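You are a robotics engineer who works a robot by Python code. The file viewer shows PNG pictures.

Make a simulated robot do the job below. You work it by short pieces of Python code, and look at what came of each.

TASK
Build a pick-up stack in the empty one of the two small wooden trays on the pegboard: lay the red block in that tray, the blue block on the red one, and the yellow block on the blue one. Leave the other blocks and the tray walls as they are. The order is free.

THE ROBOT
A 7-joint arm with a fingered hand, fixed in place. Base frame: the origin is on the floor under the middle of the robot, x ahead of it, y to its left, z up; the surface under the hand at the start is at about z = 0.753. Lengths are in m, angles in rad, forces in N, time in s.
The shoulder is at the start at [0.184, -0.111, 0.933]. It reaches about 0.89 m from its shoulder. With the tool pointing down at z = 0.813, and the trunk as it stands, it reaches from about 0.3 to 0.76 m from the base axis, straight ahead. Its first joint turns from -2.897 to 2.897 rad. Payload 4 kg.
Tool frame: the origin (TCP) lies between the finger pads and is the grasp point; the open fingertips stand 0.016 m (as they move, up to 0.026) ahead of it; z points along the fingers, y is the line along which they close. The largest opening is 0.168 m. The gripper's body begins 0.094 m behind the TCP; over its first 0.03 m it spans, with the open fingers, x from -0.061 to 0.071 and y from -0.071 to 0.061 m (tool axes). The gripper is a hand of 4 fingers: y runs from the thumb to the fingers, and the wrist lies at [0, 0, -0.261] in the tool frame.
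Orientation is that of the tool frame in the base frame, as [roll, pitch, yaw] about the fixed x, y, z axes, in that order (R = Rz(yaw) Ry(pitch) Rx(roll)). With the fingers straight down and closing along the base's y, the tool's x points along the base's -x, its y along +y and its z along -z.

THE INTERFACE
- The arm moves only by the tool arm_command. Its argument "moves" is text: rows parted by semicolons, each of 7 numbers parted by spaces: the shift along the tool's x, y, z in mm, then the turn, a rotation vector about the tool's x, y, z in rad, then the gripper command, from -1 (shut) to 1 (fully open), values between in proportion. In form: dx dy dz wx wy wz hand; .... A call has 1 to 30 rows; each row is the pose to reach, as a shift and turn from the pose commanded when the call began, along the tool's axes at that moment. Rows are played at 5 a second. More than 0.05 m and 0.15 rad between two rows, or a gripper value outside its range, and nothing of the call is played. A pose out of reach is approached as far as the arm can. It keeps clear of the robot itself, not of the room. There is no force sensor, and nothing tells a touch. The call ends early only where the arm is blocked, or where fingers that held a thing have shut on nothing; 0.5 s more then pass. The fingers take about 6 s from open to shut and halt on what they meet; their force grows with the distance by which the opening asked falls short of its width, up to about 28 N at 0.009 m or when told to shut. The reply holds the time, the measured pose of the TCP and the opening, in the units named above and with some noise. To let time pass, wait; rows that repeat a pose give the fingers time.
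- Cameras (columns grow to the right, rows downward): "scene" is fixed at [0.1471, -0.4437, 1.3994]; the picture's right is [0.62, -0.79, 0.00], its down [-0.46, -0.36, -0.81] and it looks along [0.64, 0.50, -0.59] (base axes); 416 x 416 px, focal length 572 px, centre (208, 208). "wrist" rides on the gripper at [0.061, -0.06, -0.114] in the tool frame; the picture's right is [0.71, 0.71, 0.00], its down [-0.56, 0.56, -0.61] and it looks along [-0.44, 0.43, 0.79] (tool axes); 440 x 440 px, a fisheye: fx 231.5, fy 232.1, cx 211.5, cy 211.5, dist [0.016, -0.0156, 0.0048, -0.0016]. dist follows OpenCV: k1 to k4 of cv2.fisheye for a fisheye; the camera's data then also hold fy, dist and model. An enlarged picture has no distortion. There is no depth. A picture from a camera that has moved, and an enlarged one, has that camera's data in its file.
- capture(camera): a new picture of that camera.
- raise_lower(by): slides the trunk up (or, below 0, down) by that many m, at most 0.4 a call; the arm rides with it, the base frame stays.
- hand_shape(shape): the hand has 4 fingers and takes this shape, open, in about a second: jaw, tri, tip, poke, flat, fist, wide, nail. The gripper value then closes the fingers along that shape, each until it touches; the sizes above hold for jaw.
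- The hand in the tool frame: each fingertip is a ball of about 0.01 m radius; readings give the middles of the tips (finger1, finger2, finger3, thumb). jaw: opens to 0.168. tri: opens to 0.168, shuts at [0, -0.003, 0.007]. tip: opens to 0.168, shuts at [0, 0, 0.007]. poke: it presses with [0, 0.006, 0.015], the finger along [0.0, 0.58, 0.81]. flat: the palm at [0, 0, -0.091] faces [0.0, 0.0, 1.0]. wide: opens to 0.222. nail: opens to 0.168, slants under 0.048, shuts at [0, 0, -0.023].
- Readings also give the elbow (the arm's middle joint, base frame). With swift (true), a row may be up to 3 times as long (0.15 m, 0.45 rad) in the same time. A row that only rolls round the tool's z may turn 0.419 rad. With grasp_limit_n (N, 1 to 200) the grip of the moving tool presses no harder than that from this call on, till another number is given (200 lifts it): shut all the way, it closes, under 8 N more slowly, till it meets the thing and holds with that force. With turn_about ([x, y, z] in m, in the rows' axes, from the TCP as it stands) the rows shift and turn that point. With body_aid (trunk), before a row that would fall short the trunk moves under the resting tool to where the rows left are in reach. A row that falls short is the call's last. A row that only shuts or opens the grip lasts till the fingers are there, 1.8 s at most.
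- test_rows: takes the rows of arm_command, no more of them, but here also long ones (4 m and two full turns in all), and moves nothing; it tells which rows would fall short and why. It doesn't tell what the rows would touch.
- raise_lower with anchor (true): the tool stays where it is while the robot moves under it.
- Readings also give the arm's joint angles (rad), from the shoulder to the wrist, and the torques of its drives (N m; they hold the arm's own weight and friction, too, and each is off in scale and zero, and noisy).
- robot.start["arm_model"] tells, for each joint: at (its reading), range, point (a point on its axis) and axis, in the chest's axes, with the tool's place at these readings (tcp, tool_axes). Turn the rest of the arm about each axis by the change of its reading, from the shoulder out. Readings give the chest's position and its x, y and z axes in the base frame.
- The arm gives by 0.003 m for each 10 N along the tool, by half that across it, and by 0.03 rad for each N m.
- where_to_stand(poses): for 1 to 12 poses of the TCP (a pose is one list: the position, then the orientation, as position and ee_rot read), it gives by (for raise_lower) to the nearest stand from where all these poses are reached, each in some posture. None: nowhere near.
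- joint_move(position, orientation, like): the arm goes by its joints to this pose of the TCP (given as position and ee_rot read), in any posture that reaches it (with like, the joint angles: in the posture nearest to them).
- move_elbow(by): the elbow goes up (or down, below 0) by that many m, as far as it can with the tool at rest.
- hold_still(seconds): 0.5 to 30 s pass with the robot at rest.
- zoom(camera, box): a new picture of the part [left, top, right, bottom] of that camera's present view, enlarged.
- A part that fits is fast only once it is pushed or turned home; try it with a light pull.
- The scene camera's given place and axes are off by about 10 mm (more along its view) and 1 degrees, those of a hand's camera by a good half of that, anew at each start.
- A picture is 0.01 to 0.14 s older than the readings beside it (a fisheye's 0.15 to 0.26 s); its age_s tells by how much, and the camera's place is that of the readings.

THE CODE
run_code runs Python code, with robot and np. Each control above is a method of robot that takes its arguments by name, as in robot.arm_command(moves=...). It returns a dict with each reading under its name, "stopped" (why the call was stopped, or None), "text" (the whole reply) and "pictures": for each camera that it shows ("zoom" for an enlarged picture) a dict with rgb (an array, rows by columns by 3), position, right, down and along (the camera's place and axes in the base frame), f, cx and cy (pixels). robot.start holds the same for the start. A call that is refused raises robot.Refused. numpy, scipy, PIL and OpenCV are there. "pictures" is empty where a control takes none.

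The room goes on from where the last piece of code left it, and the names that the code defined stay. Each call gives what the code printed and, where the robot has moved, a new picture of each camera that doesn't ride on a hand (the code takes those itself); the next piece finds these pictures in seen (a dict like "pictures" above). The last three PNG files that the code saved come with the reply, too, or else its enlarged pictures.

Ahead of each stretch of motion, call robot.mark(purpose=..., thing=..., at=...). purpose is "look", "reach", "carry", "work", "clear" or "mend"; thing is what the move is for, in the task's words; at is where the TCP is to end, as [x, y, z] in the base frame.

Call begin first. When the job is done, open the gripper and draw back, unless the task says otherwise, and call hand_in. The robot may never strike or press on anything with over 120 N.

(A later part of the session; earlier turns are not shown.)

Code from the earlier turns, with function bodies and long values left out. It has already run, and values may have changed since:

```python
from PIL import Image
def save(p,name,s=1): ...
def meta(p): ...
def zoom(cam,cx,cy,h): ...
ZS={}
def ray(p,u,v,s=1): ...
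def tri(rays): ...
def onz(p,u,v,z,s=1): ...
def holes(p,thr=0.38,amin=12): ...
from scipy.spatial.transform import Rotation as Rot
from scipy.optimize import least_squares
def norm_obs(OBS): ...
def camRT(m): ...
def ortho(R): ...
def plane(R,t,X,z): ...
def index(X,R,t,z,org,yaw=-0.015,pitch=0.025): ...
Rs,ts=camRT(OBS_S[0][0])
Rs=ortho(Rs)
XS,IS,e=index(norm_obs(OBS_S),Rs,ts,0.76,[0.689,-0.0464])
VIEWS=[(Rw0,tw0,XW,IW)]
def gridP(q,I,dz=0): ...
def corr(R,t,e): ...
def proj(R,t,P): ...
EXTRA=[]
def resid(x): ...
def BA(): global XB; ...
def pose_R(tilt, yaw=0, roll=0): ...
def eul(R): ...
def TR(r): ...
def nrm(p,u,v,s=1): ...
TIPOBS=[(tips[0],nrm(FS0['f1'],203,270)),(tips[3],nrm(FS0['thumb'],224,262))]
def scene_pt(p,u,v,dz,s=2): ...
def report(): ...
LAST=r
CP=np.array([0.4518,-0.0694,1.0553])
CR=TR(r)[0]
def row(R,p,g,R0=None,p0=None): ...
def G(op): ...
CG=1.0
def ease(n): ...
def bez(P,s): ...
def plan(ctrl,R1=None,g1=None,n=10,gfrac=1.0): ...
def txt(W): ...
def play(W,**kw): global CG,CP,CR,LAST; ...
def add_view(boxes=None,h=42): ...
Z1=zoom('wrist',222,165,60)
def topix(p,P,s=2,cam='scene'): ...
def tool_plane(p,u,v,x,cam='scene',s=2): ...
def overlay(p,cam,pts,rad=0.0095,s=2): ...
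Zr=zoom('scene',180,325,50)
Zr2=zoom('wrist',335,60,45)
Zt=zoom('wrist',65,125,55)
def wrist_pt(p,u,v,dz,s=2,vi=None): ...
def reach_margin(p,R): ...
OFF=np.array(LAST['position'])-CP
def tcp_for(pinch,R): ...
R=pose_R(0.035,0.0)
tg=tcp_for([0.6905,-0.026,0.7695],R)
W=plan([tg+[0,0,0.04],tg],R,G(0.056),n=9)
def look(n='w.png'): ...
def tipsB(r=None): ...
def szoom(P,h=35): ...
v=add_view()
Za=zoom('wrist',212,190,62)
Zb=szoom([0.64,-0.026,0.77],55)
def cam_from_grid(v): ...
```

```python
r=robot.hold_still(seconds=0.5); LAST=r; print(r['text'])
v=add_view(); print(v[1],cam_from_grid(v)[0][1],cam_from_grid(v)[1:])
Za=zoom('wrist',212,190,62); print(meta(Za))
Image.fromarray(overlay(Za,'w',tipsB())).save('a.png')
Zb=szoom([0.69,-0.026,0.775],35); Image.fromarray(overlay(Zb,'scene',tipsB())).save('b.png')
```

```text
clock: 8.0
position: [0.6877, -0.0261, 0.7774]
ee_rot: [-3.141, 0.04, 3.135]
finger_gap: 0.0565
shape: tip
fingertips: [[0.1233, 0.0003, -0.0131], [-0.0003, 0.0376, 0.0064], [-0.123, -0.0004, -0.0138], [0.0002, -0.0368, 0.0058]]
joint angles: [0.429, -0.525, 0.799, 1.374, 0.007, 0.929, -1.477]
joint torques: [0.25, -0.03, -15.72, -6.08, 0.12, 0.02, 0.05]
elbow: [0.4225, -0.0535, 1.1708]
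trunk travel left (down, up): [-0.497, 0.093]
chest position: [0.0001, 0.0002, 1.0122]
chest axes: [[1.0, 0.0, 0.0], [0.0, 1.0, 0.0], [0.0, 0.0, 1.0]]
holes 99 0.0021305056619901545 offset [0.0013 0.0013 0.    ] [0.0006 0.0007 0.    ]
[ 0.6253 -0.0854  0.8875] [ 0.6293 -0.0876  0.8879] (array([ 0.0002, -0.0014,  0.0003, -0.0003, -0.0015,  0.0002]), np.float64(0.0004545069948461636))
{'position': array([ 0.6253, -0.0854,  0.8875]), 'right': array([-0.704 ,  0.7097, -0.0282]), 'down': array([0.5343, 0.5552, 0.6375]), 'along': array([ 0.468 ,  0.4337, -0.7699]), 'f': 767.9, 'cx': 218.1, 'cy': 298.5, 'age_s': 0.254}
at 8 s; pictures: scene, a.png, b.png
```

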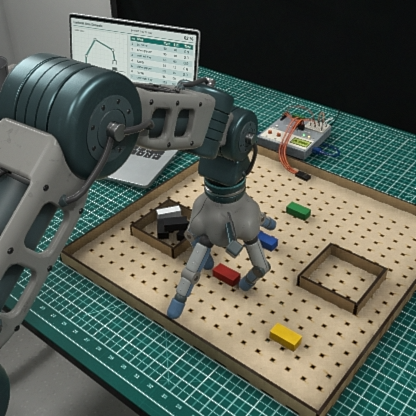

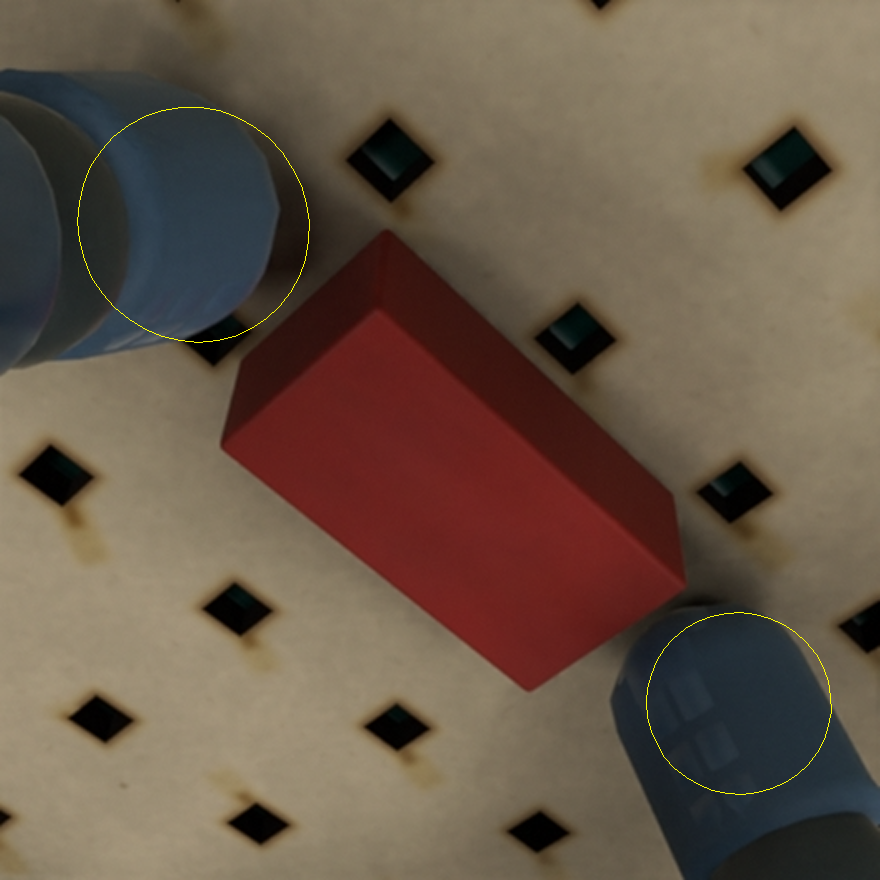

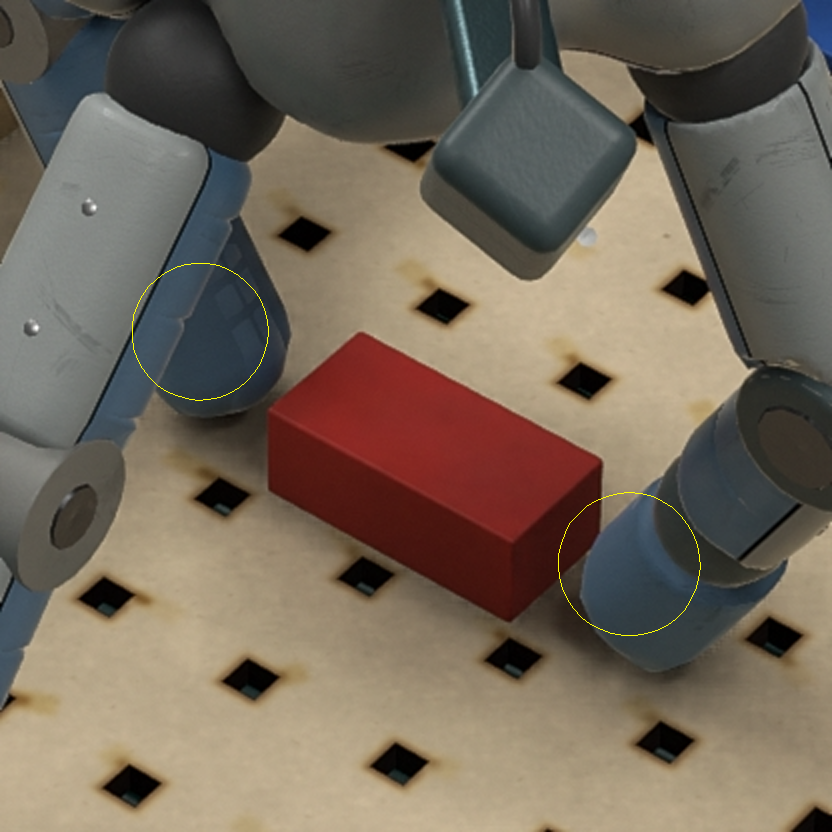

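```python
VIEWS[2]=v
VS=[(.0004,.002),(.004,.006),(.0004,.002)]
def resid(x):
    q=x[:5];es=x[5:11];ew=x[11:17]; out=[]
    out.append(((proj(*corr(Rs,ts,es),gridP(q,IS))-XS)/0.0004).ravel())
    for i,(R,t,X,I) in enumerate(VIEWS):
        ev=x[17+6*i:23+6*i]
        out.append(((proj(*corr(*corr(R,t,ev),ew),gridP(q,I))-X)/0.001).ravel())
        out.append(ev/np.array([VS[i][0]]*3+[VS[i][1]]*3))
    out+= [es/np.array([.008,.008,.014,.012,.012,.012]),ew/np.array([.004,.004,.007,.008,.008,.008]),[(q[2]-0.76)/0.01]]
    for f in EXTRA: out.append(f(x))
    return np.concatenate(out)
T=tipsB()
TIPOBS+= [(T[1],nrm(Zb,213,340,2)),(T[3],nrm(Zb,657,590,2))]
WT=[(v[0],v[1],T[1],nrm(Za,714,706,2)),(v[0],v[1],T[3],nrm(Za,152,208,2))]
EXTRA.append(lambda x: np.concatenate([(proj(*corr(R,t,x[11:17]),P)[0]-X)*np.linalg.norm(P-t)/0.001 for R,t,P,X in WT]))
BA(); report(); print([np.round(f(XB),2) for f in EXTRA]); print(T)
print('red by wrist',np.mean([wrist_pt(Za,*uv,0.0148) for uv in[(380,307),(687,584),(529,692),(220,445)]],0))
Image.fromarray(overlay(Za,'w',tipsB())).save('a.png');Image.fromarray(overlay(Zb,'scene',tipsB())).save('b.png')
```

```text
grid [0.67631, -0.02382, 0.7562, -0.00049, 0.02514] [0.0009 0.0009 0.0012 0.0022 0.    ]
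scene [-0.0129 -0.0085 -0.0014 -0.009  -0.0145 -0.0048] [0.0013 0.0006 0.0018 0.0003 0.0018 0.0013]
wrist [-0.0025  0.0031  0.0031  0.0004  0.0043 -0.0118] [0.0005 0.0005 0.0016 0.0014 0.0018 0.0022]
rms 0.24115120292475556
[[-0.0005  0.0003  0.0003 -0.0005 -0.0003 -0.0011]
 [-0.0011  0.      0.0001  0.0005  0.0023  0.0008]
 [ 0.0002 -0.0001 -0.0003  0.0001 -0.0006  0.0003]]
red [ 0.6918 -0.0235  0.771 ] len 0.04171269414756418 w 0.020646058923620883 yaw 0.0023164692004555877 [-0.0002 -0.0002 -0.0148]
blue [ 0.8026 -0.0236  0.771 ] len 0.04160358651845197 w 0.02052058847561097 yaw 0.002312827726834978 [-0.0002 -0.0001 -0.0148]
yellow [ 0.6415 -0.1695  0.771 ] len 0.041771053270953186 w 0.020622390214615753 yaw -0.002620581800938253 [-0.0001 -0.0002 -0.0148]
[[ 0.8539 -0.123   0.7782]
 [ 0.7483 -0.1222  0.7782]
 [ 0.7494 -0.2277  0.7782]
 [ 0.8538 -0.2272  0.7782]] [ 0.8013 -0.175   0.7782] [ 0.7492 -0.2277  0.7562]
[array([ 1.92,  0.58, -0.23,  0.43,  0.79, -0.01, -0.77, -1.69]), array([-0.9 ,  1.41]), array([ 0.62, -0.68,  0.94,  0.14])]
[[ 0.564  -0.025   0.7856]
 [ 0.6885  0.0115  0.771 ]
 [ 0.81   -0.0273  0.7961]
 [ 0.6875 -0.0629  0.7716]]
red by wrist [ 0.6917 -0.0236  0.771 ]
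at 8 s; pictures: a.png, b.png
```

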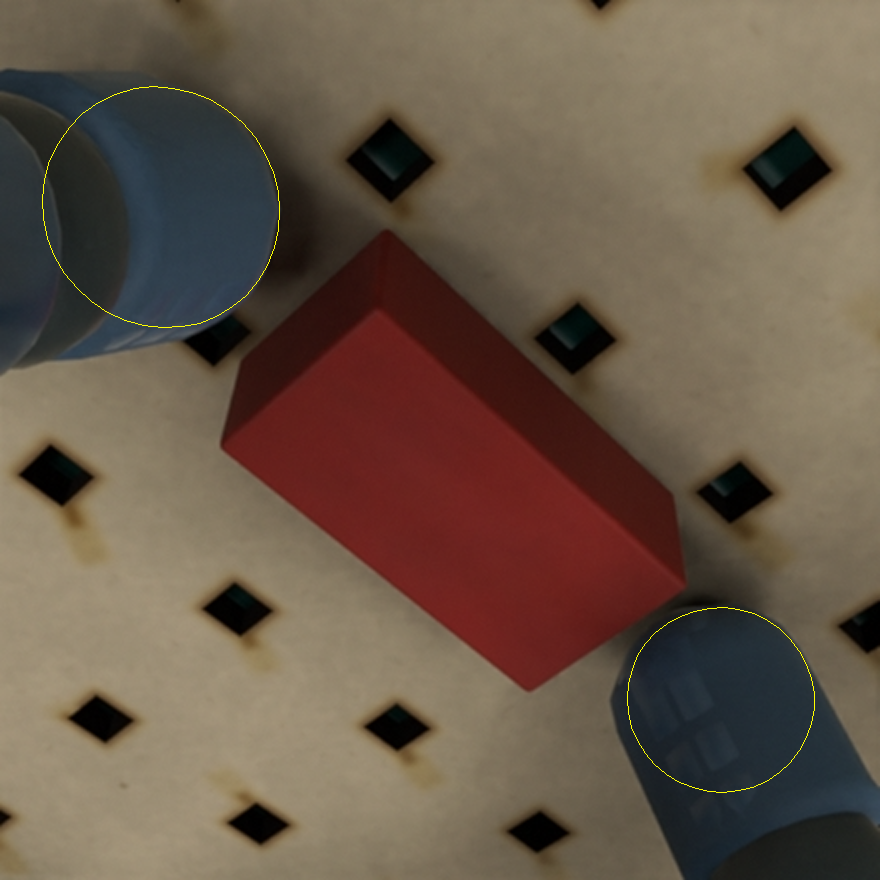

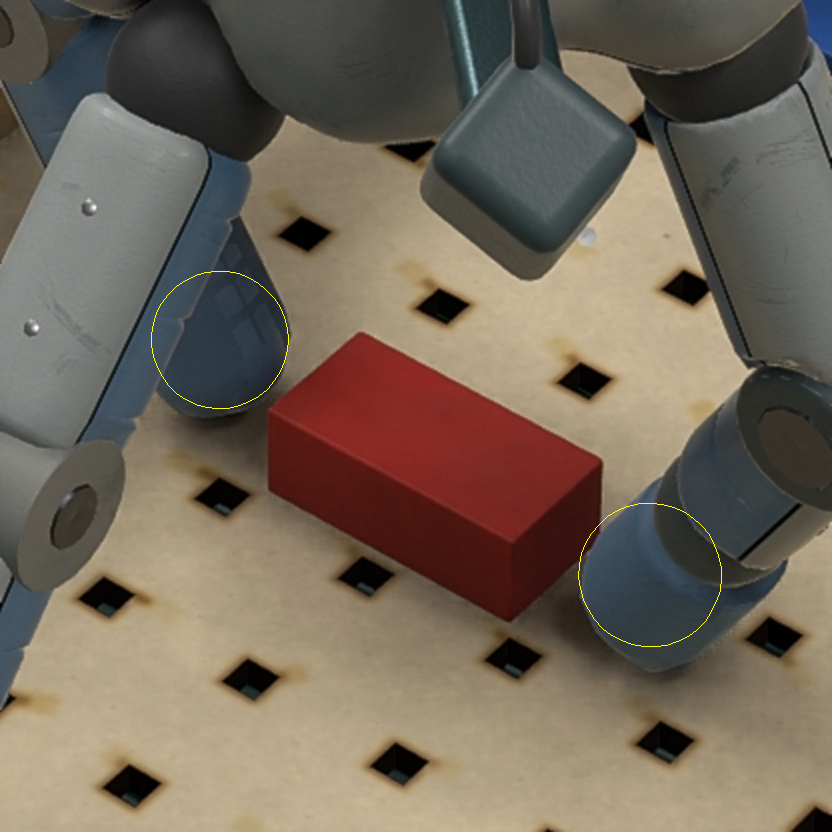

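```python
tg=CP+[0.0033,0.002,-0.0033]
W=plan([tg],pose_R(0.025,0.003),G(0.052),n=3)
W+=[(W[-1][0],W[-1][1],-1.0)]
robot.mark(purpose='reach',thing='red block',at=tg.tolist())
r=play(W,grasp_limit_n=8); print(tipsB())
Za=zoom('wrist',212,190,62); save(Za,'a.png',2)
Zb=szoom([0.69,-0.026,0.775],35); save(Zb,'b.png',2)
```

```text
clock: 9.5
position: [0.6951, -0.0236, 0.7758]
ee_rot: [-3.14, 0.037, 3.141]
finger_gap: 0.0463
shape: tip
fingertips: [[0.1034, 0.0008, 0.0025], [-0.0005, 0.0277, 0.0057], [-0.1115, 0.0003, -0.0018], [0.0004, -0.0291, 0.0045]]
joint angles: [0.417, -0.51, 0.824, 1.337, 0.009, 0.944, -1.484]
joint torques: [-0.19, 0.07, -13.61, -4.67, -0.05, 0.57, 0.05]
elbow: [0.429, -0.0483, 1.1644]
joints allow a turn about the tool's z of: [4.712, -1.571]
trunk travel left (down, up): [-0.497, 0.093]
chest position: [-0.0002, 0.0002, 1.0122]
chest axes: [[1.0, 0.0, 0.0003], [0.0, 1.0, 0.0], [-0.0003, 0.0, 1.0]]
stopped None cmd [ 0.6921 -0.0238  0.7732] [-3.142  0.025 -3.139]
[[ 0.5919 -0.0227  0.7695]
 [ 0.6958  0.0041  0.7701]
 [ 0.8065 -0.0234  0.7817]
 [ 0.6948 -0.0527  0.7713]]
at 9 s; pictures: scene, a.png, b.png
```

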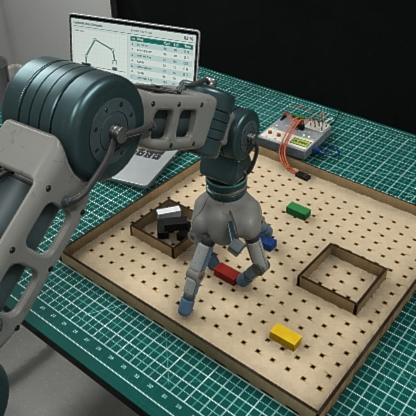

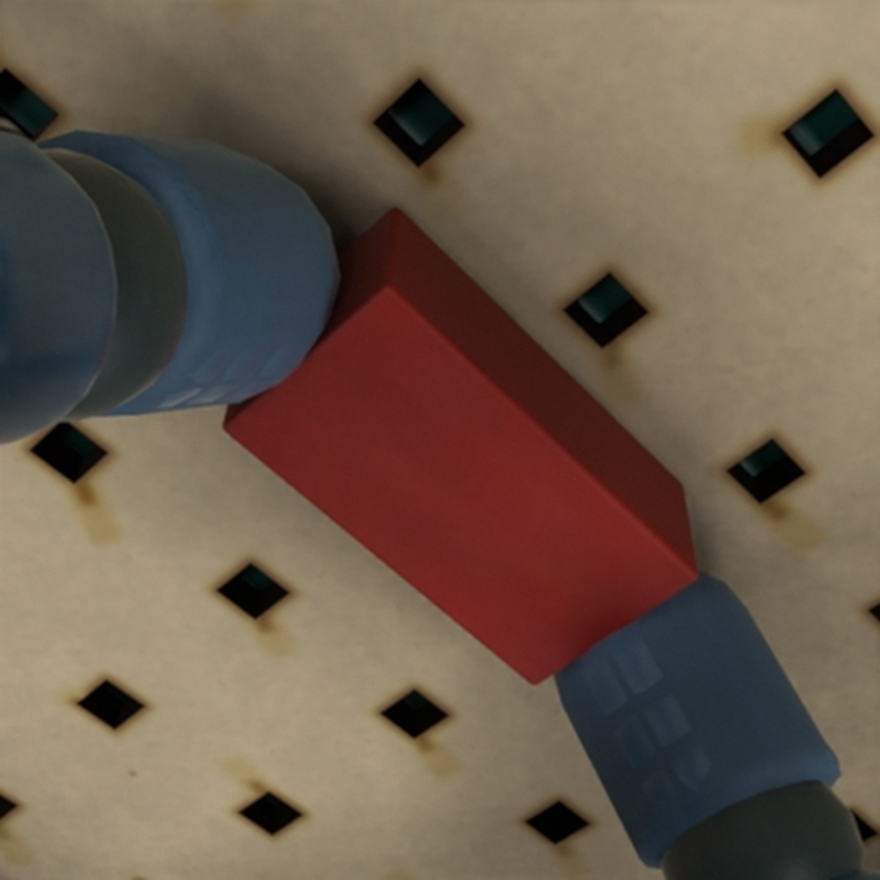

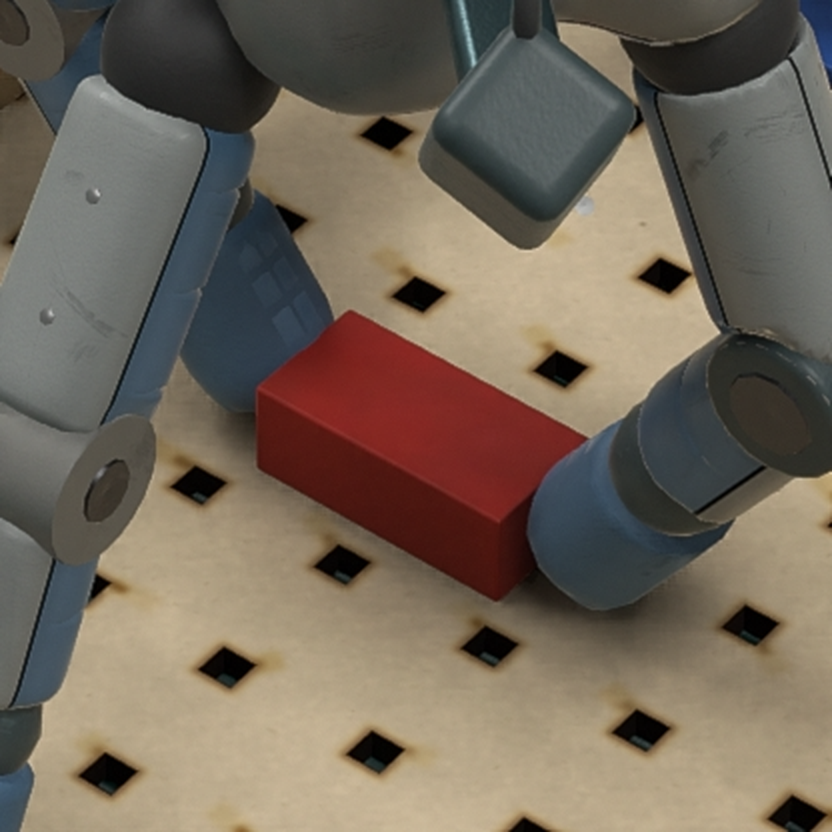

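```python
r=robot.capture(camera='wrist'); print(r['text']); save(r['pictures']['wrist'],'w.png',2)
Zb=szoom([0.80,-0.024,0.775],30); save(Zb,'b.png',2)
Zc=szoom([0.60,-0.024,0.775],30); save(Zc,'c.png',2)
```

```text
taken
at 9 s; pictures: w.png, b.png, c.png
```

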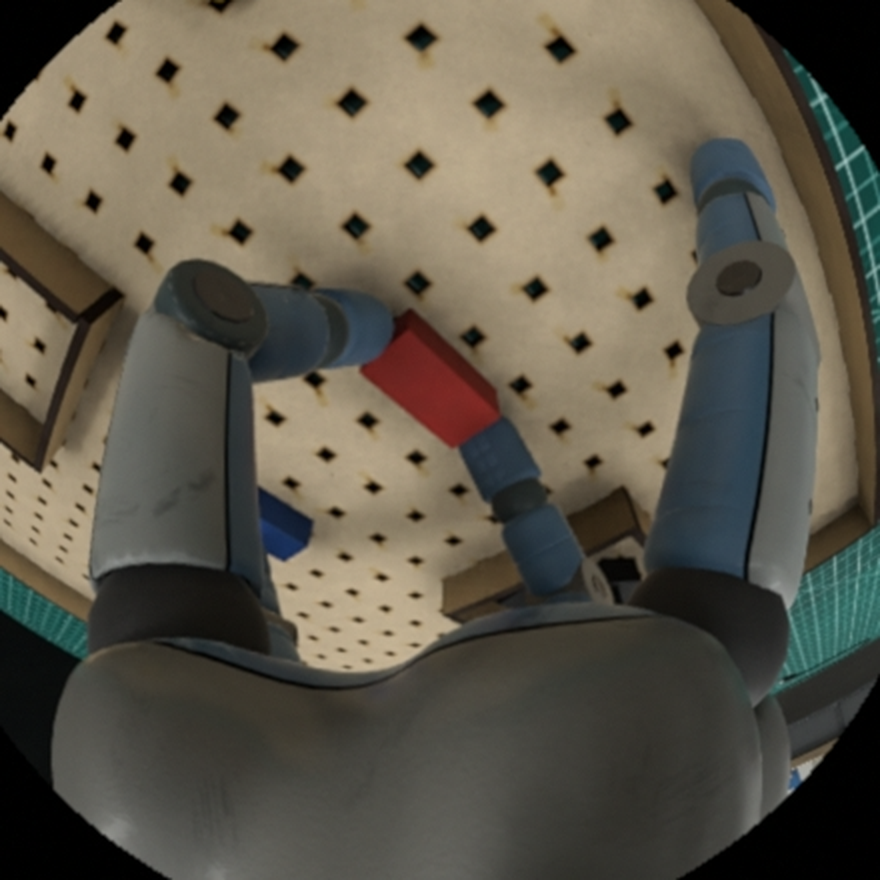

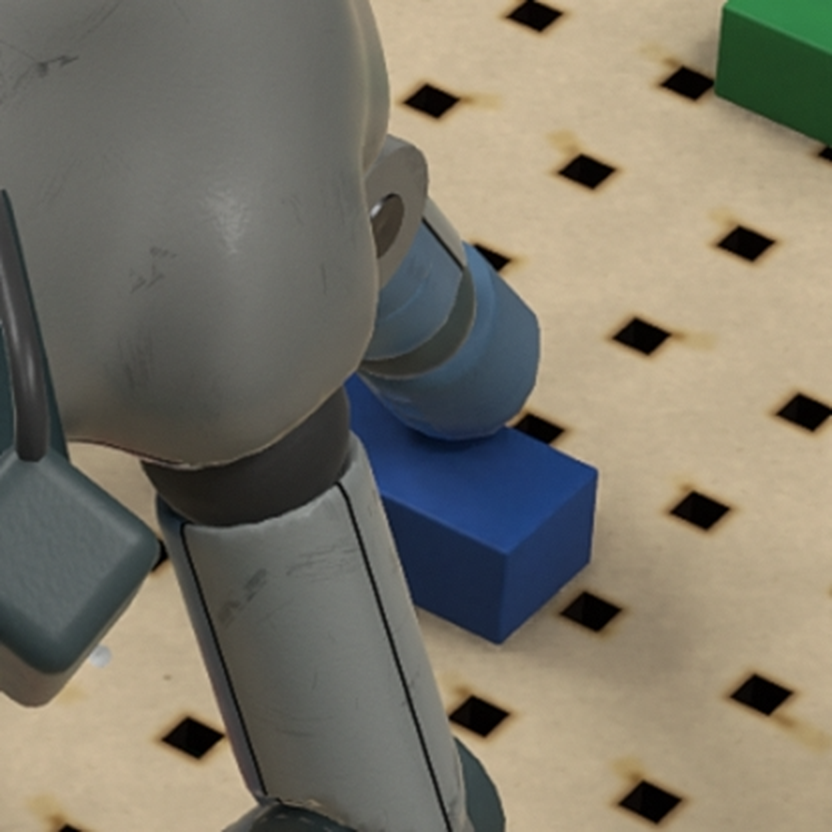

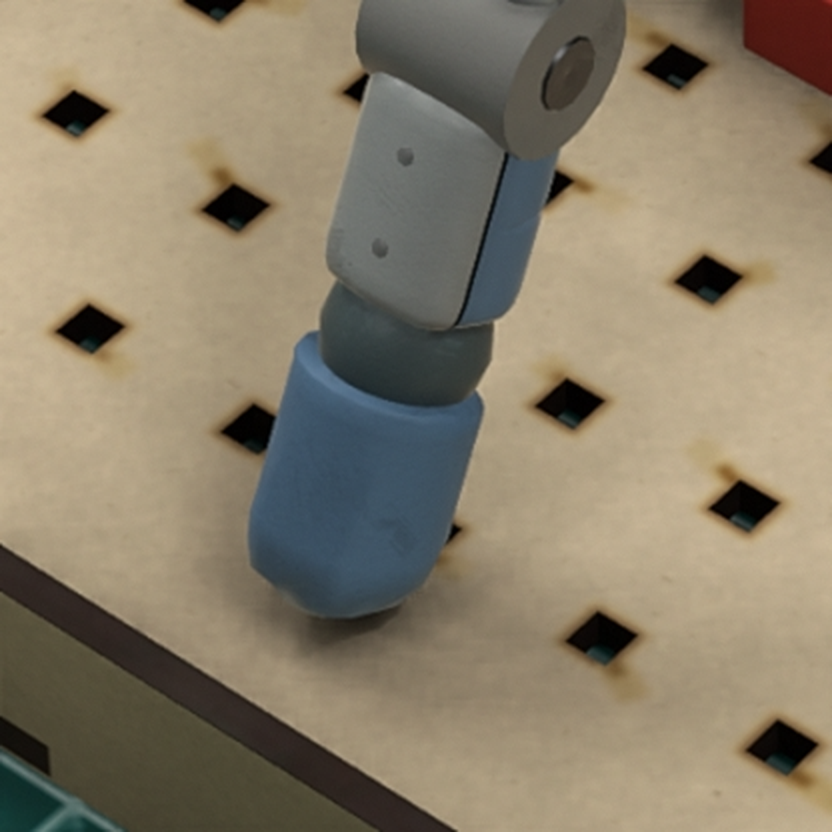

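```python
robot.mark(purpose='mend',thing='red block',at=CP.tolist())
r=play([(CR,CP,G(0.037))]); print(tipsB())
```

```text
clock: 10.2
position: [0.6948, -0.0241, 0.7765]
ee_rot: [-3.139, 0.04, -3.139]
finger_gap: 0.0427
shape: tip
fingertips: [[0.0984, -0.0002, 0.0048], [-0.0005, 0.0277, 0.0057], [-0.1096, -0.0001, -0.0008], [0.0, -0.0289, 0.0068]]
joint angles: [0.417, -0.511, 0.82, 1.339, 0.009, 0.942, -1.485]
joint torques: [0.76, -0.4, -13.07, -4.22, -0.08, 0.45, 0.05]
elbow: [0.4282, -0.046, 1.1669]
joints allow a turn about the tool's z of: [4.712, -1.571]
trunk travel left (down, up): [-0.497, 0.093]
chest position: [-0.0003, 0.0002, 1.0122]
chest axes: [[1.0, 0.0001, 0.0005], [-0.0001, 1.0, -0.0001], [-0.0005, 0.0001, 1.0]]
stopped None cmd [ 0.6921 -0.0238  0.7732] [-3.142  0.025 -3.139]
[[ 0.5967 -0.0246  0.7678]
 [ 0.6955  0.0036  0.7708]
 [ 0.8043 -0.0239  0.7817]
 [ 0.6951 -0.053   0.7698]]
at 10 s; pictures: scene
```

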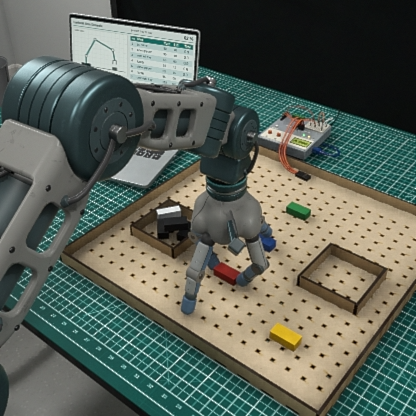

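```python
r=play([(CR,CP,CG)]*2,grasp_limit_n=3); print(tipsB())
Zb=szoom([0.80,-0.024,0.775],30); save(Zb,'b.png',2)
```

```text
clock: 11.2
position: [0.6946, -0.024, 0.7765]
ee_rot: [-3.14, 0.034, -3.14]
finger_gap: 0.0428
shape: tip
fingertips: [[0.1086, 0.0003, -0.0005], [0.0001, 0.0285, 0.0059], [-0.1114, -0.0002, -0.0023], [0.0, -0.0289, 0.0068]]
joint angles: [0.415, -0.508, 0.824, 1.333, 0.007, 0.951, -1.485]
joint torques: [0.19, 0.59, -12.89, -4.53, 0.17, 0.55, -0.01]
elbow: [0.4277, -0.0427, 1.1638]
joints allow a turn about the tool's z of: [4.712, -1.571]
trunk travel left (down, up): [-0.497, 0.093]
chest position: [-0.0002, 0.0003, 1.0122]
chest axes: [[1.0, 0.0001, 0.0003], [-0.0001, 1.0, -0.0001], [-0.0003, 0.0001, 1.0]]
stopped None cmd [ 0.6921 -0.0238  0.7732] [-3.142  0.025 -3.139]
[[ 0.586  -0.0239  0.7733]
 [ 0.6947  0.0045  0.7706]
 [ 0.8059 -0.024   0.7826]
 [ 0.6949 -0.0529  0.7697]]
at 11 s; pictures: scene, b.png
```

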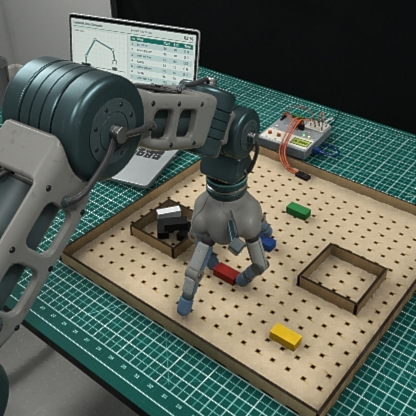

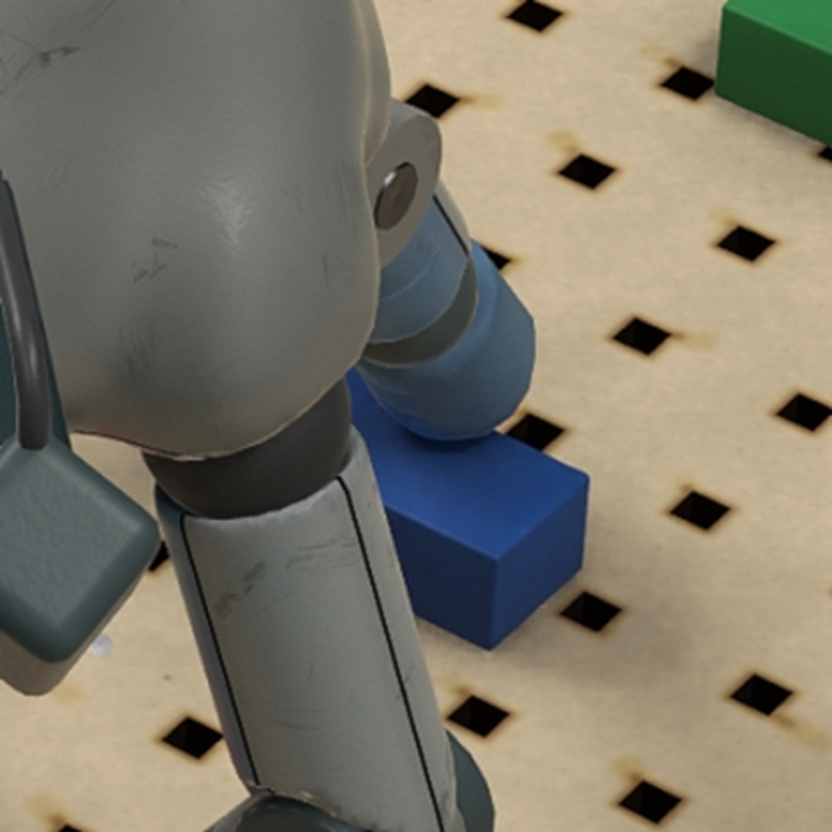

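```python
tg=CP+[0.002,0,0.022]
W=plan([tg],pose_R(0.05,0.003),None,n=5)
robot.mark(purpose='carry',thing='red block',at=[0.79,-0.173,0.778])
r=play(W,grasp_limit_n=1.5); print(tipsB())
Za=zoom('wrist',212,190,62); save(Za,'a.png',2)
Zb=szoom([0.72,-0.024,0.785],50); save(Zb,'b.png',2)
```

```text
clock: 12.7
position: [0.695, -0.0234, 0.7965]
ee_rot: [3.141, 0.051, -3.14]
finger_gap: 0.0416
shape: tip
fingertips: [[0.1204, 0.0005, -0.0084], [0.0001, 0.0285, 0.0059], [-0.1193, 0.0, -0.0085], [0.0, -0.0289, 0.0068]]
joint angles: [0.419, -0.513, 0.775, 1.347, 0.009, 0.97, -1.485]
joint torques: [0.04, 0.1, -15.63, -6.55, 0.06, 0.07, 0.05]
elbow: [0.4206, -0.0484, 1.1761]
joints allow a turn about the tool's z of: [4.712, -1.571]
trunk travel left (down, up): [-0.497, 0.093]
chest position: [0.0001, 0.0003, 1.0122]
chest axes: [[1.0, 0.0, 0.0], [0.0, 1.0, -0.0001], [0.0, 0.0001, 1.0]]
stopped None cmd [ 0.6941 -0.0238  0.7952] [-3.142  0.05  -3.139]
[[ 0.5743 -0.0231  0.7988]
 [ 0.6952  0.0051  0.7906]
 [ 0.8137 -0.0232  0.8111]
 [ 0.6954 -0.0523  0.7897]]
at 13 s; pictures: scene, a.png, b.png
```

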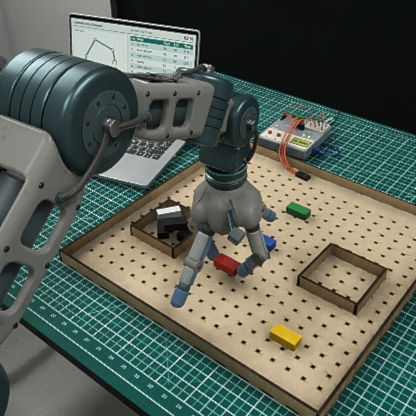

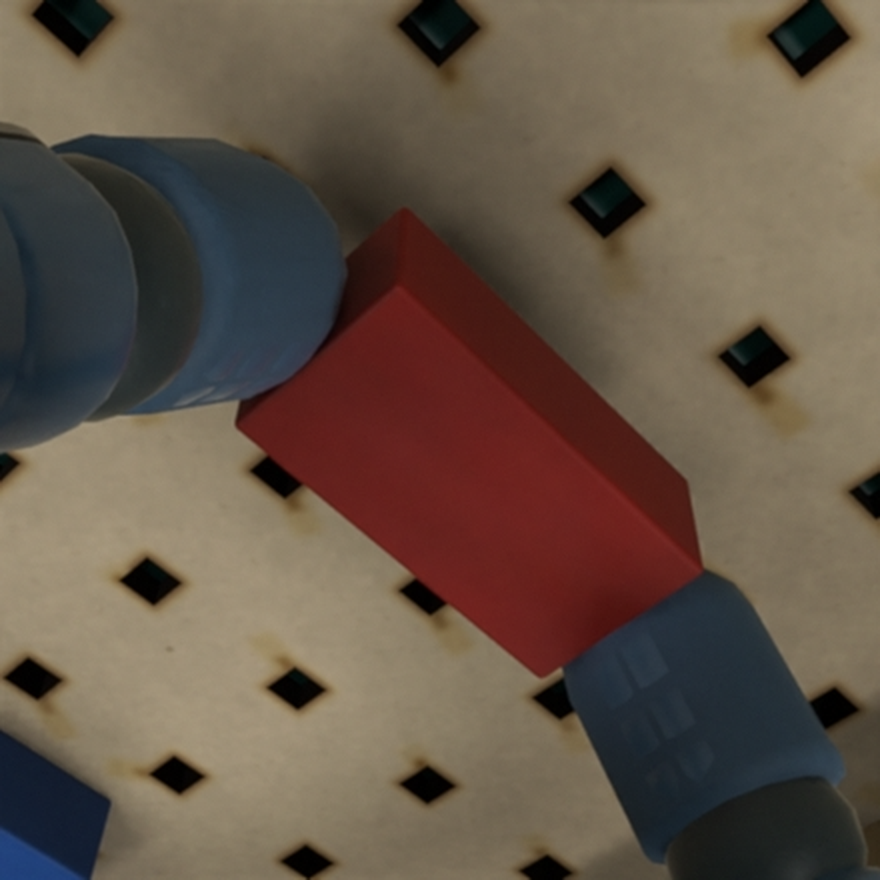

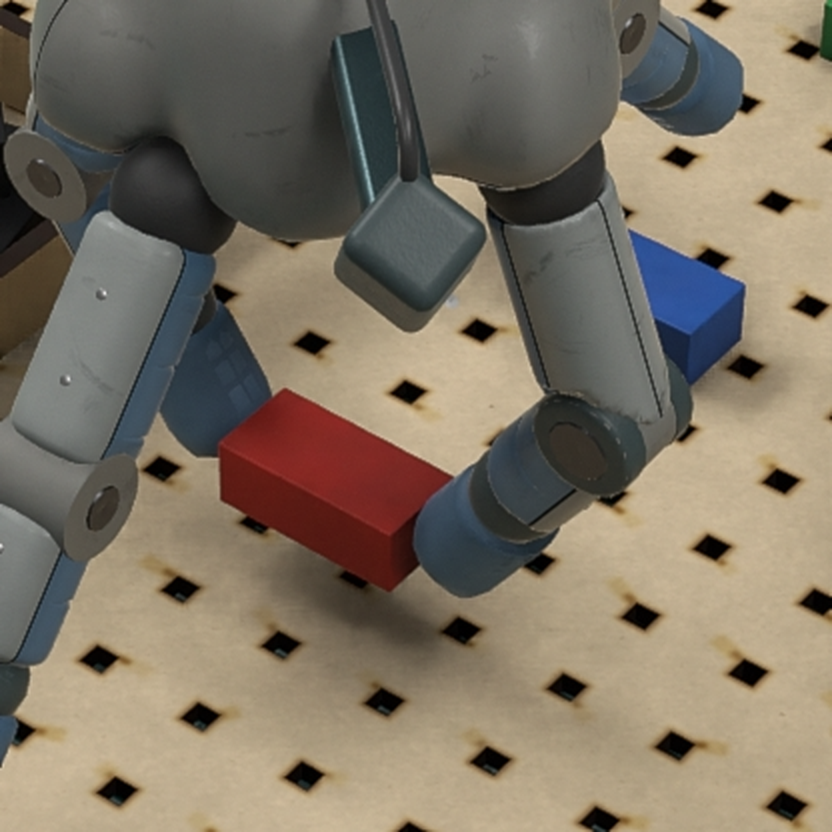

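```python
ZS0=0.7572
BL=np.array([0.0205,0.0415,0.0148])
CORN=dict(A=(1,1,1),B=(-1,1,1),C=(-1,-1,1),D=(1,-1,1),a=(1,1,-1),b=(-1,1,-1),c=(-1,-1,-1),d=(1,-1,-1))
def cam_of(p,cam):
    if cam=='scene': return corr(Rs,ts,XB[5:11])
    R,t=camRT(p); return corr(ortho(R),t,XB[11:17])
def block_fit(obs,p0,yaw0=0):
    def f(x):
        Rb=Rot.from_euler('xyz',x[3:]).as_matrix(); o=[]
        for p,cam,c in obs:
            R,t=cam_of(p,cam)
            for k,uv in c.items():
                P=x[:3]+Rb@(np.array(CORN[k])*BL/2); o.append((proj(R,t,P)[0]-nrm(p,*uv,2))*np.linalg.norm(P-t)*1000)
        return np.concatenate(o)
    s=least_squares(f,np.r_[p0,0,0,yaw0]); print('block',s.x,'rms mm',np.sqrt(np.mean(s.fun**2)).round(2)); return s.x
ow=(Za,'w',dict(C=(400,286),B=(704,569),A=(541,678),D=(234,424),c=(404,206),b=(689,480)))
os_=(Zb,'scene',dict(A=(285,389),B=(219,444),C=(391,536),b=(220,499),c=(390,591)))
block_fit([ow],[0.69,-0.024,0.785]); bx=block_fit([ow,os_],[0.69,-0.024,0.785])
def in_tool(bx):
    Rt,pt=TR(LAST); return Rt.T@Rot.from_euler('xyz',bx[3:]).as_matrix(),Rt.T@(bx[:3]-pt)
BT=in_tool(bx); print(BT)
TI=np.array([scene_pt(ZS['tray'],*uv,0.022) for uv in [(331,141),(84,395),(534,620),(762,339)]]); print(TI)
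TX=(TI[1:3,0].mean(),TI[[0,3],0].mean()); TY=(TI[2:,1].mean(),TI[:2,1].mean()); WZ=ZS0+0.022
def pose3(a,b,yaw): return pose_R(a,yaw)@Rot.from_euler('x',-b).as_matrix()
def clear(R,p,op=0.0025):
    out={}
    for nm,sg in (('f2',1),('th',-1)):
        a=np.array([0,sg*(0.0295+op),0.0064]);b=np.array([0,sg*(0.063+op*0.4),-0.046])
        C=p+(a+np.linspace(0,1,60)[:,None]*(b-a))@R.T
        dz=np.maximum(C[:,2]-WZ,0)
        out[nm]=[round(1000*(np.hypot(np.maximum(d,0),dz).min()-0.011),1) for d in (C[:,0]-TX[0],TX[1]-C[:,0],C[:,1]-TY[0],TY[1]-C[:,1])]+[round(1000*(C[0,2]-ZS0-0.01),1)]
    out['side']=round(1000*((p+R@[0.1204,0,-0.0084])[2]-ZS0-0.0097),1)
    w=p+R@[0,0,-0.2608]; out['reach']=round(1000*(0.5535-np.hypot(np.hypot(w[0]-0.06,w[1])-0.166,w[2]-1.0122)),1)
    return {k:(np.array(v).tolist()) for k,v in out.items()}
def place_pose(R,xy,zs,BT):
    C=(BT[1]+np.array([np.array(c)*BL/2 for c in CORN.values()])@BT[0].T)@R.T
    c=C.mean(0); return np.array([xy[0]-c[0],xy[1]-c[1],zs-C[:,2].min()]),c[2]-C[:,2].min()-BL[2]/2
for yw,x in ((-0.5,0.785),(-0.56,0.787),(-0.62,0.789),(-0.7,0.792)):
    for a,b in ((0.14,0),(0.15,0.0),(0.15,0.03),(0.15,0.05)):
        R=pose3(a,b,yw); p,dr=place_pose(R,[x,-0.174],ZS0,BT); print(yw,x,a,b,p,round(dr*1000,1),clear(R,p))
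```

```text
block [ 0.6946 -0.023   0.7843 -0.0131 -0.0161 -0.0101] rms mm 0.1
block [ 0.695  -0.0226  0.7833  0.0001 -0.0175 -0.0035] rms mm 0.13
(array([[-0.9994, -0.0051, -0.0335],
       [-0.0051,  1.    ,  0.0005],
       [ 0.0335,  0.0007, -0.9994]]), array([0.0007, 0.0008, 0.0132]))
[[ 0.8492 -0.1277  0.7782]
 [ 0.7533 -0.1276  0.7782]
 [ 0.7532 -0.2222  0.7782]
 [ 0.8486 -0.222   0.7782]]
-0.5 0.785 0.14 0 [ 0.7836 -0.1742  0.7788] 1.0 {'f2': [35.5, 36.3, 64.6, 1.6, 5.3], 'th': [1.0, 68.9, 3.7, 64.0, 5.3], 'side': 3.5, 'reach': 9.8}
-0.5 0.785 0.15 0.0 [ 0.7835 -0.1741  0.7789] 1.1 {'f2': [35.4, 36.5, 64.6, 1.6, 5.4], 'th': [0.8, 68.9, 3.8, 64.0, 5.4], 'side': 2.3, 'reach': 12.4}
-0.5 0.785 0.15 0.03 [ 0.7833 -0.1744  0.7795] 1.8 {'f2': [35.2, 37.2, 64.5, 2.9, 6.9], 'th': [0.5, 68.9, 3.0, 64.2, 5.0], 'side': 2.9, 'reach': 14.5}
-0.5 0.785 0.15 0.05 [ 0.7832 -0.1747  0.7799] 2.2 {'f2': [35.0, 37.7, 64.4, 3.7, 7.9], 'th': [0.3, 68.8, 2.5, 64.4, 4.8], 'side': 3.3, 'reach': 15.9}
-0.56 0.787 0.14 0 [ 0.7856 -0.1741  0.7788] 1.0 {'f2': [39.1, 32.2, 63.7, 2.6, 5.3], 'th': [1.0, 68.5, 4.9, 63.0, 5.3], 'side': 3.5, 'reach': 7.2}
-0.56 0.787 0.15 0.0 [ 0.7855 -0.174   0.7789] 1.1 {'f2': [39.0, 32.4, 63.7, 2.5, 5.4], 'th': [0.8, 68.6, 5.1, 63.0, 5.4], 'side': 2.3, 'reach': 9.7}
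-0.56 0.787 0.15 0.03 [ 0.7853 -0.1743  0.7795] 1.8 {'f2': [38.8, 33.2, 63.6, 3.8, 6.9], 'th': [0.5, 68.6, 4.3, 63.2, 5.0], 'side': 2.9, 'reach': 12.4}
-0.56 0.787 0.15 0.05 [ 0.7851 -0.1746  0.7799] 2.2 {'f2': [38.6, 33.7, 63.5, 4.6, 7.9], 'th': [0.2, 68.6, 3.7, 63.4, 4.8], 'side': 3.3, 'reach': 14.1}
-0.62 0.789 0.14 0 [ 0.7876 -0.174   0.7788] 1.0 {'f2': [42.7, 28.2, 62.7, 3.6, 5.3], 'th': [1.0, 68.2, 6.3, 61.9, 5.3], 'side': 3.5, 'reach': 4.4}
-0.62 0.789 0.15 0.0 [ 0.7875 -0.1739  0.7789] 1.1 {'f2': [42.6, 28.4, 62.7, 3.5, 5.4], 'th': [0.9, 68.2, 6.4, 61.9, 5.4], 'side': 2.3, 'reach': 7.0}
-0.62 0.789 0.15 0.03 [ 0.7872 -0.1742  0.7795] 1.8 {'f2': [42.4, 29.3, 62.6, 4.8, 6.9], 'th': [0.5, 68.2, 5.6, 62.1, 5.0], 'side': 2.9, 'reach': 10.1}
-0.62 0.789 0.15 0.05 [ 0.7871 -0.1744  0.7799] 2.2 {'f2': [42.2, 29.9, 62.5, 5.5, 7.9], 'th': [0.2, 68.2, 5.1, 62.2, 4.8], 'side': 3.3, 'reach': 12.2}
-0.7 0.792 0.14 0 [ 0.7906 -0.1739  0.7788] 1.0 {'f2': [47.6, 22.7, 61.1, 5.2, 5.3], 'th': [1.5, 67.2, 8.3, 60.3, 5.3], 'side': 3.5, 'reach': 0.3}
-0.7 0.792 0.15 0.0 [ 0.7905 -0.1738  0.7789] 1.1 {'f2': [47.6, 22.9, 61.2, 5.1, 5.4], 'th': [1.4, 67.3, 8.4, 60.2, 5.4], 'side': 2.3, 'reach': 2.7}
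-0.7 0.792 0.15 0.03 [ 0.7902 -0.1741  0.7795] 1.8 {'f2': [47.3, 23.9, 61.1, 6.3, 6.9], 'th': [0.9, 67.3, 7.7, 60.5, 5.0], 'side': 2.9, 'reach': 6.5}
-0.7 0.792 0.15 0.05 [ 0.7901 -0.1743  0.7799] 2.2 {'f2': [47.2, 24.5, 61.0, 7.0, 7.9], 'th': [0.6, 67.3, 7.1, 60.6, 4.8], 'side': 3.3, 'reach': 9.0}
at 13 s; pictures: none, as the robot has not moved
```

```python
YAW=-0.62; SXY=[0.7915,-0.1752]
RP=pose3(0.15,0.02,YAW); PP,_=place_pose(RP,SXY,ZS0,BT); print(PP,clear(RP,PP))
tg=PP+[-0.0005,0,0.026]
W=plan([CP+[0.01,-0.015,0.035],tg+[-0.012,0.015,0.035],tg],RP,None,n=15); W.append(W[-1])
print([ (np.round(w[1],3).tolist(),clear(w[0],w[1])['reach']) for w in W]); print(robot.test_rows(moves=txt(W))['text'])
robot.mark(purpose='carry',thing='red block',at=PP.tolist())
r=play(W); print(tipsB())
look()
Za=zoom('wrist',212,190,62); save(Za,'a.png',2)
Zb=szoom([0.795,-0.175,0.78],50); save(Zb,'b.png',2)
```

```text
[ 0.7898 -0.1753  0.7793] {'f2': [44.9, 26.6, 61.4, 5.4, 6.4], 'th': [2.9, 65.7, 4.8, 63.2, 5.2], 'side': 2.7, 'reach': 6.4}
[([0.695, -0.025, 0.797], 95.3), ([0.697, -0.029, 0.802], 93.2), ([0.702, -0.036, 0.809], 89.0), ([0.708, -0.047, 0.814], 82.9), ([0.717, -0.06, 0.819], 75.5), ([0.726, -0.075, 0.823], 66.8), ([0.736, -0.091, 0.826], 57.4), ([0.746, -0.107, 0.827], 47.5), ([0.756, -0.123, 0.827], 37.6), ([0.765, -0.138, 0.825], 28.2), ([0.774, -0.152, 0.822], 19.7), ([0.781, -0.163, 0.818], 12.7), ([0.786, -0.17, 0.812], 7.9), ([0.789, -0.174, 0.807], 5.6), ([0.789, -0.175, 0.805], 5.1), ([0.789, -0.175, 0.805], 5.1)]
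every row is in reach
fingertips at the last pose, as now bent (base frame): [[0.692, -0.105, 0.796], [0.807, -0.152, 0.799], [0.884, -0.243, 0.83], [0.774, -0.199, 0.798]]
clock: 16.2
position: [0.7892, -0.1751, 0.804]
ee_rot: [3.124, 0.148, 2.525]
finger_gap: 0.0416
shape: tip
fingertips: [[0.1204, 0.0005, -0.0084], [0.0001, 0.0285, 0.0059], [-0.1194, 0.0004, -0.009], [0.0, -0.0289, 0.0068]]
joint angles: [0.272, -0.089, 1.227, 0.487, 0.162, 1.283, -1.299]
joint torques: [0.52, -0.2, -19.32, -6.88, 0.17, -0.18, 0.01]
elbow: [0.477, -0.0935, 1.0687]
joints allow a turn about the tool's z of: [4.363, -1.571]
trunk travel left (down, up): [-0.497, 0.093]
chest position: [0.0003, 0.0002, 1.0122]
chest axes: [[1.0, 0.0, -0.0002], [0.0, 1.0, 0.0], [0.0002, 0.0, 1.0]]
stopped None cmd [ 0.7893 -0.1753  0.8053] [3.122 0.15  2.522]
[[ 0.6912 -0.1052  0.7946]
 [ 0.8063 -0.1522  0.7986]
 [ 0.8846 -0.2424  0.8305]
 [ 0.7734 -0.1992  0.7968]]
at 16 s; pictures: scene, w.png, a.png, b.png
```

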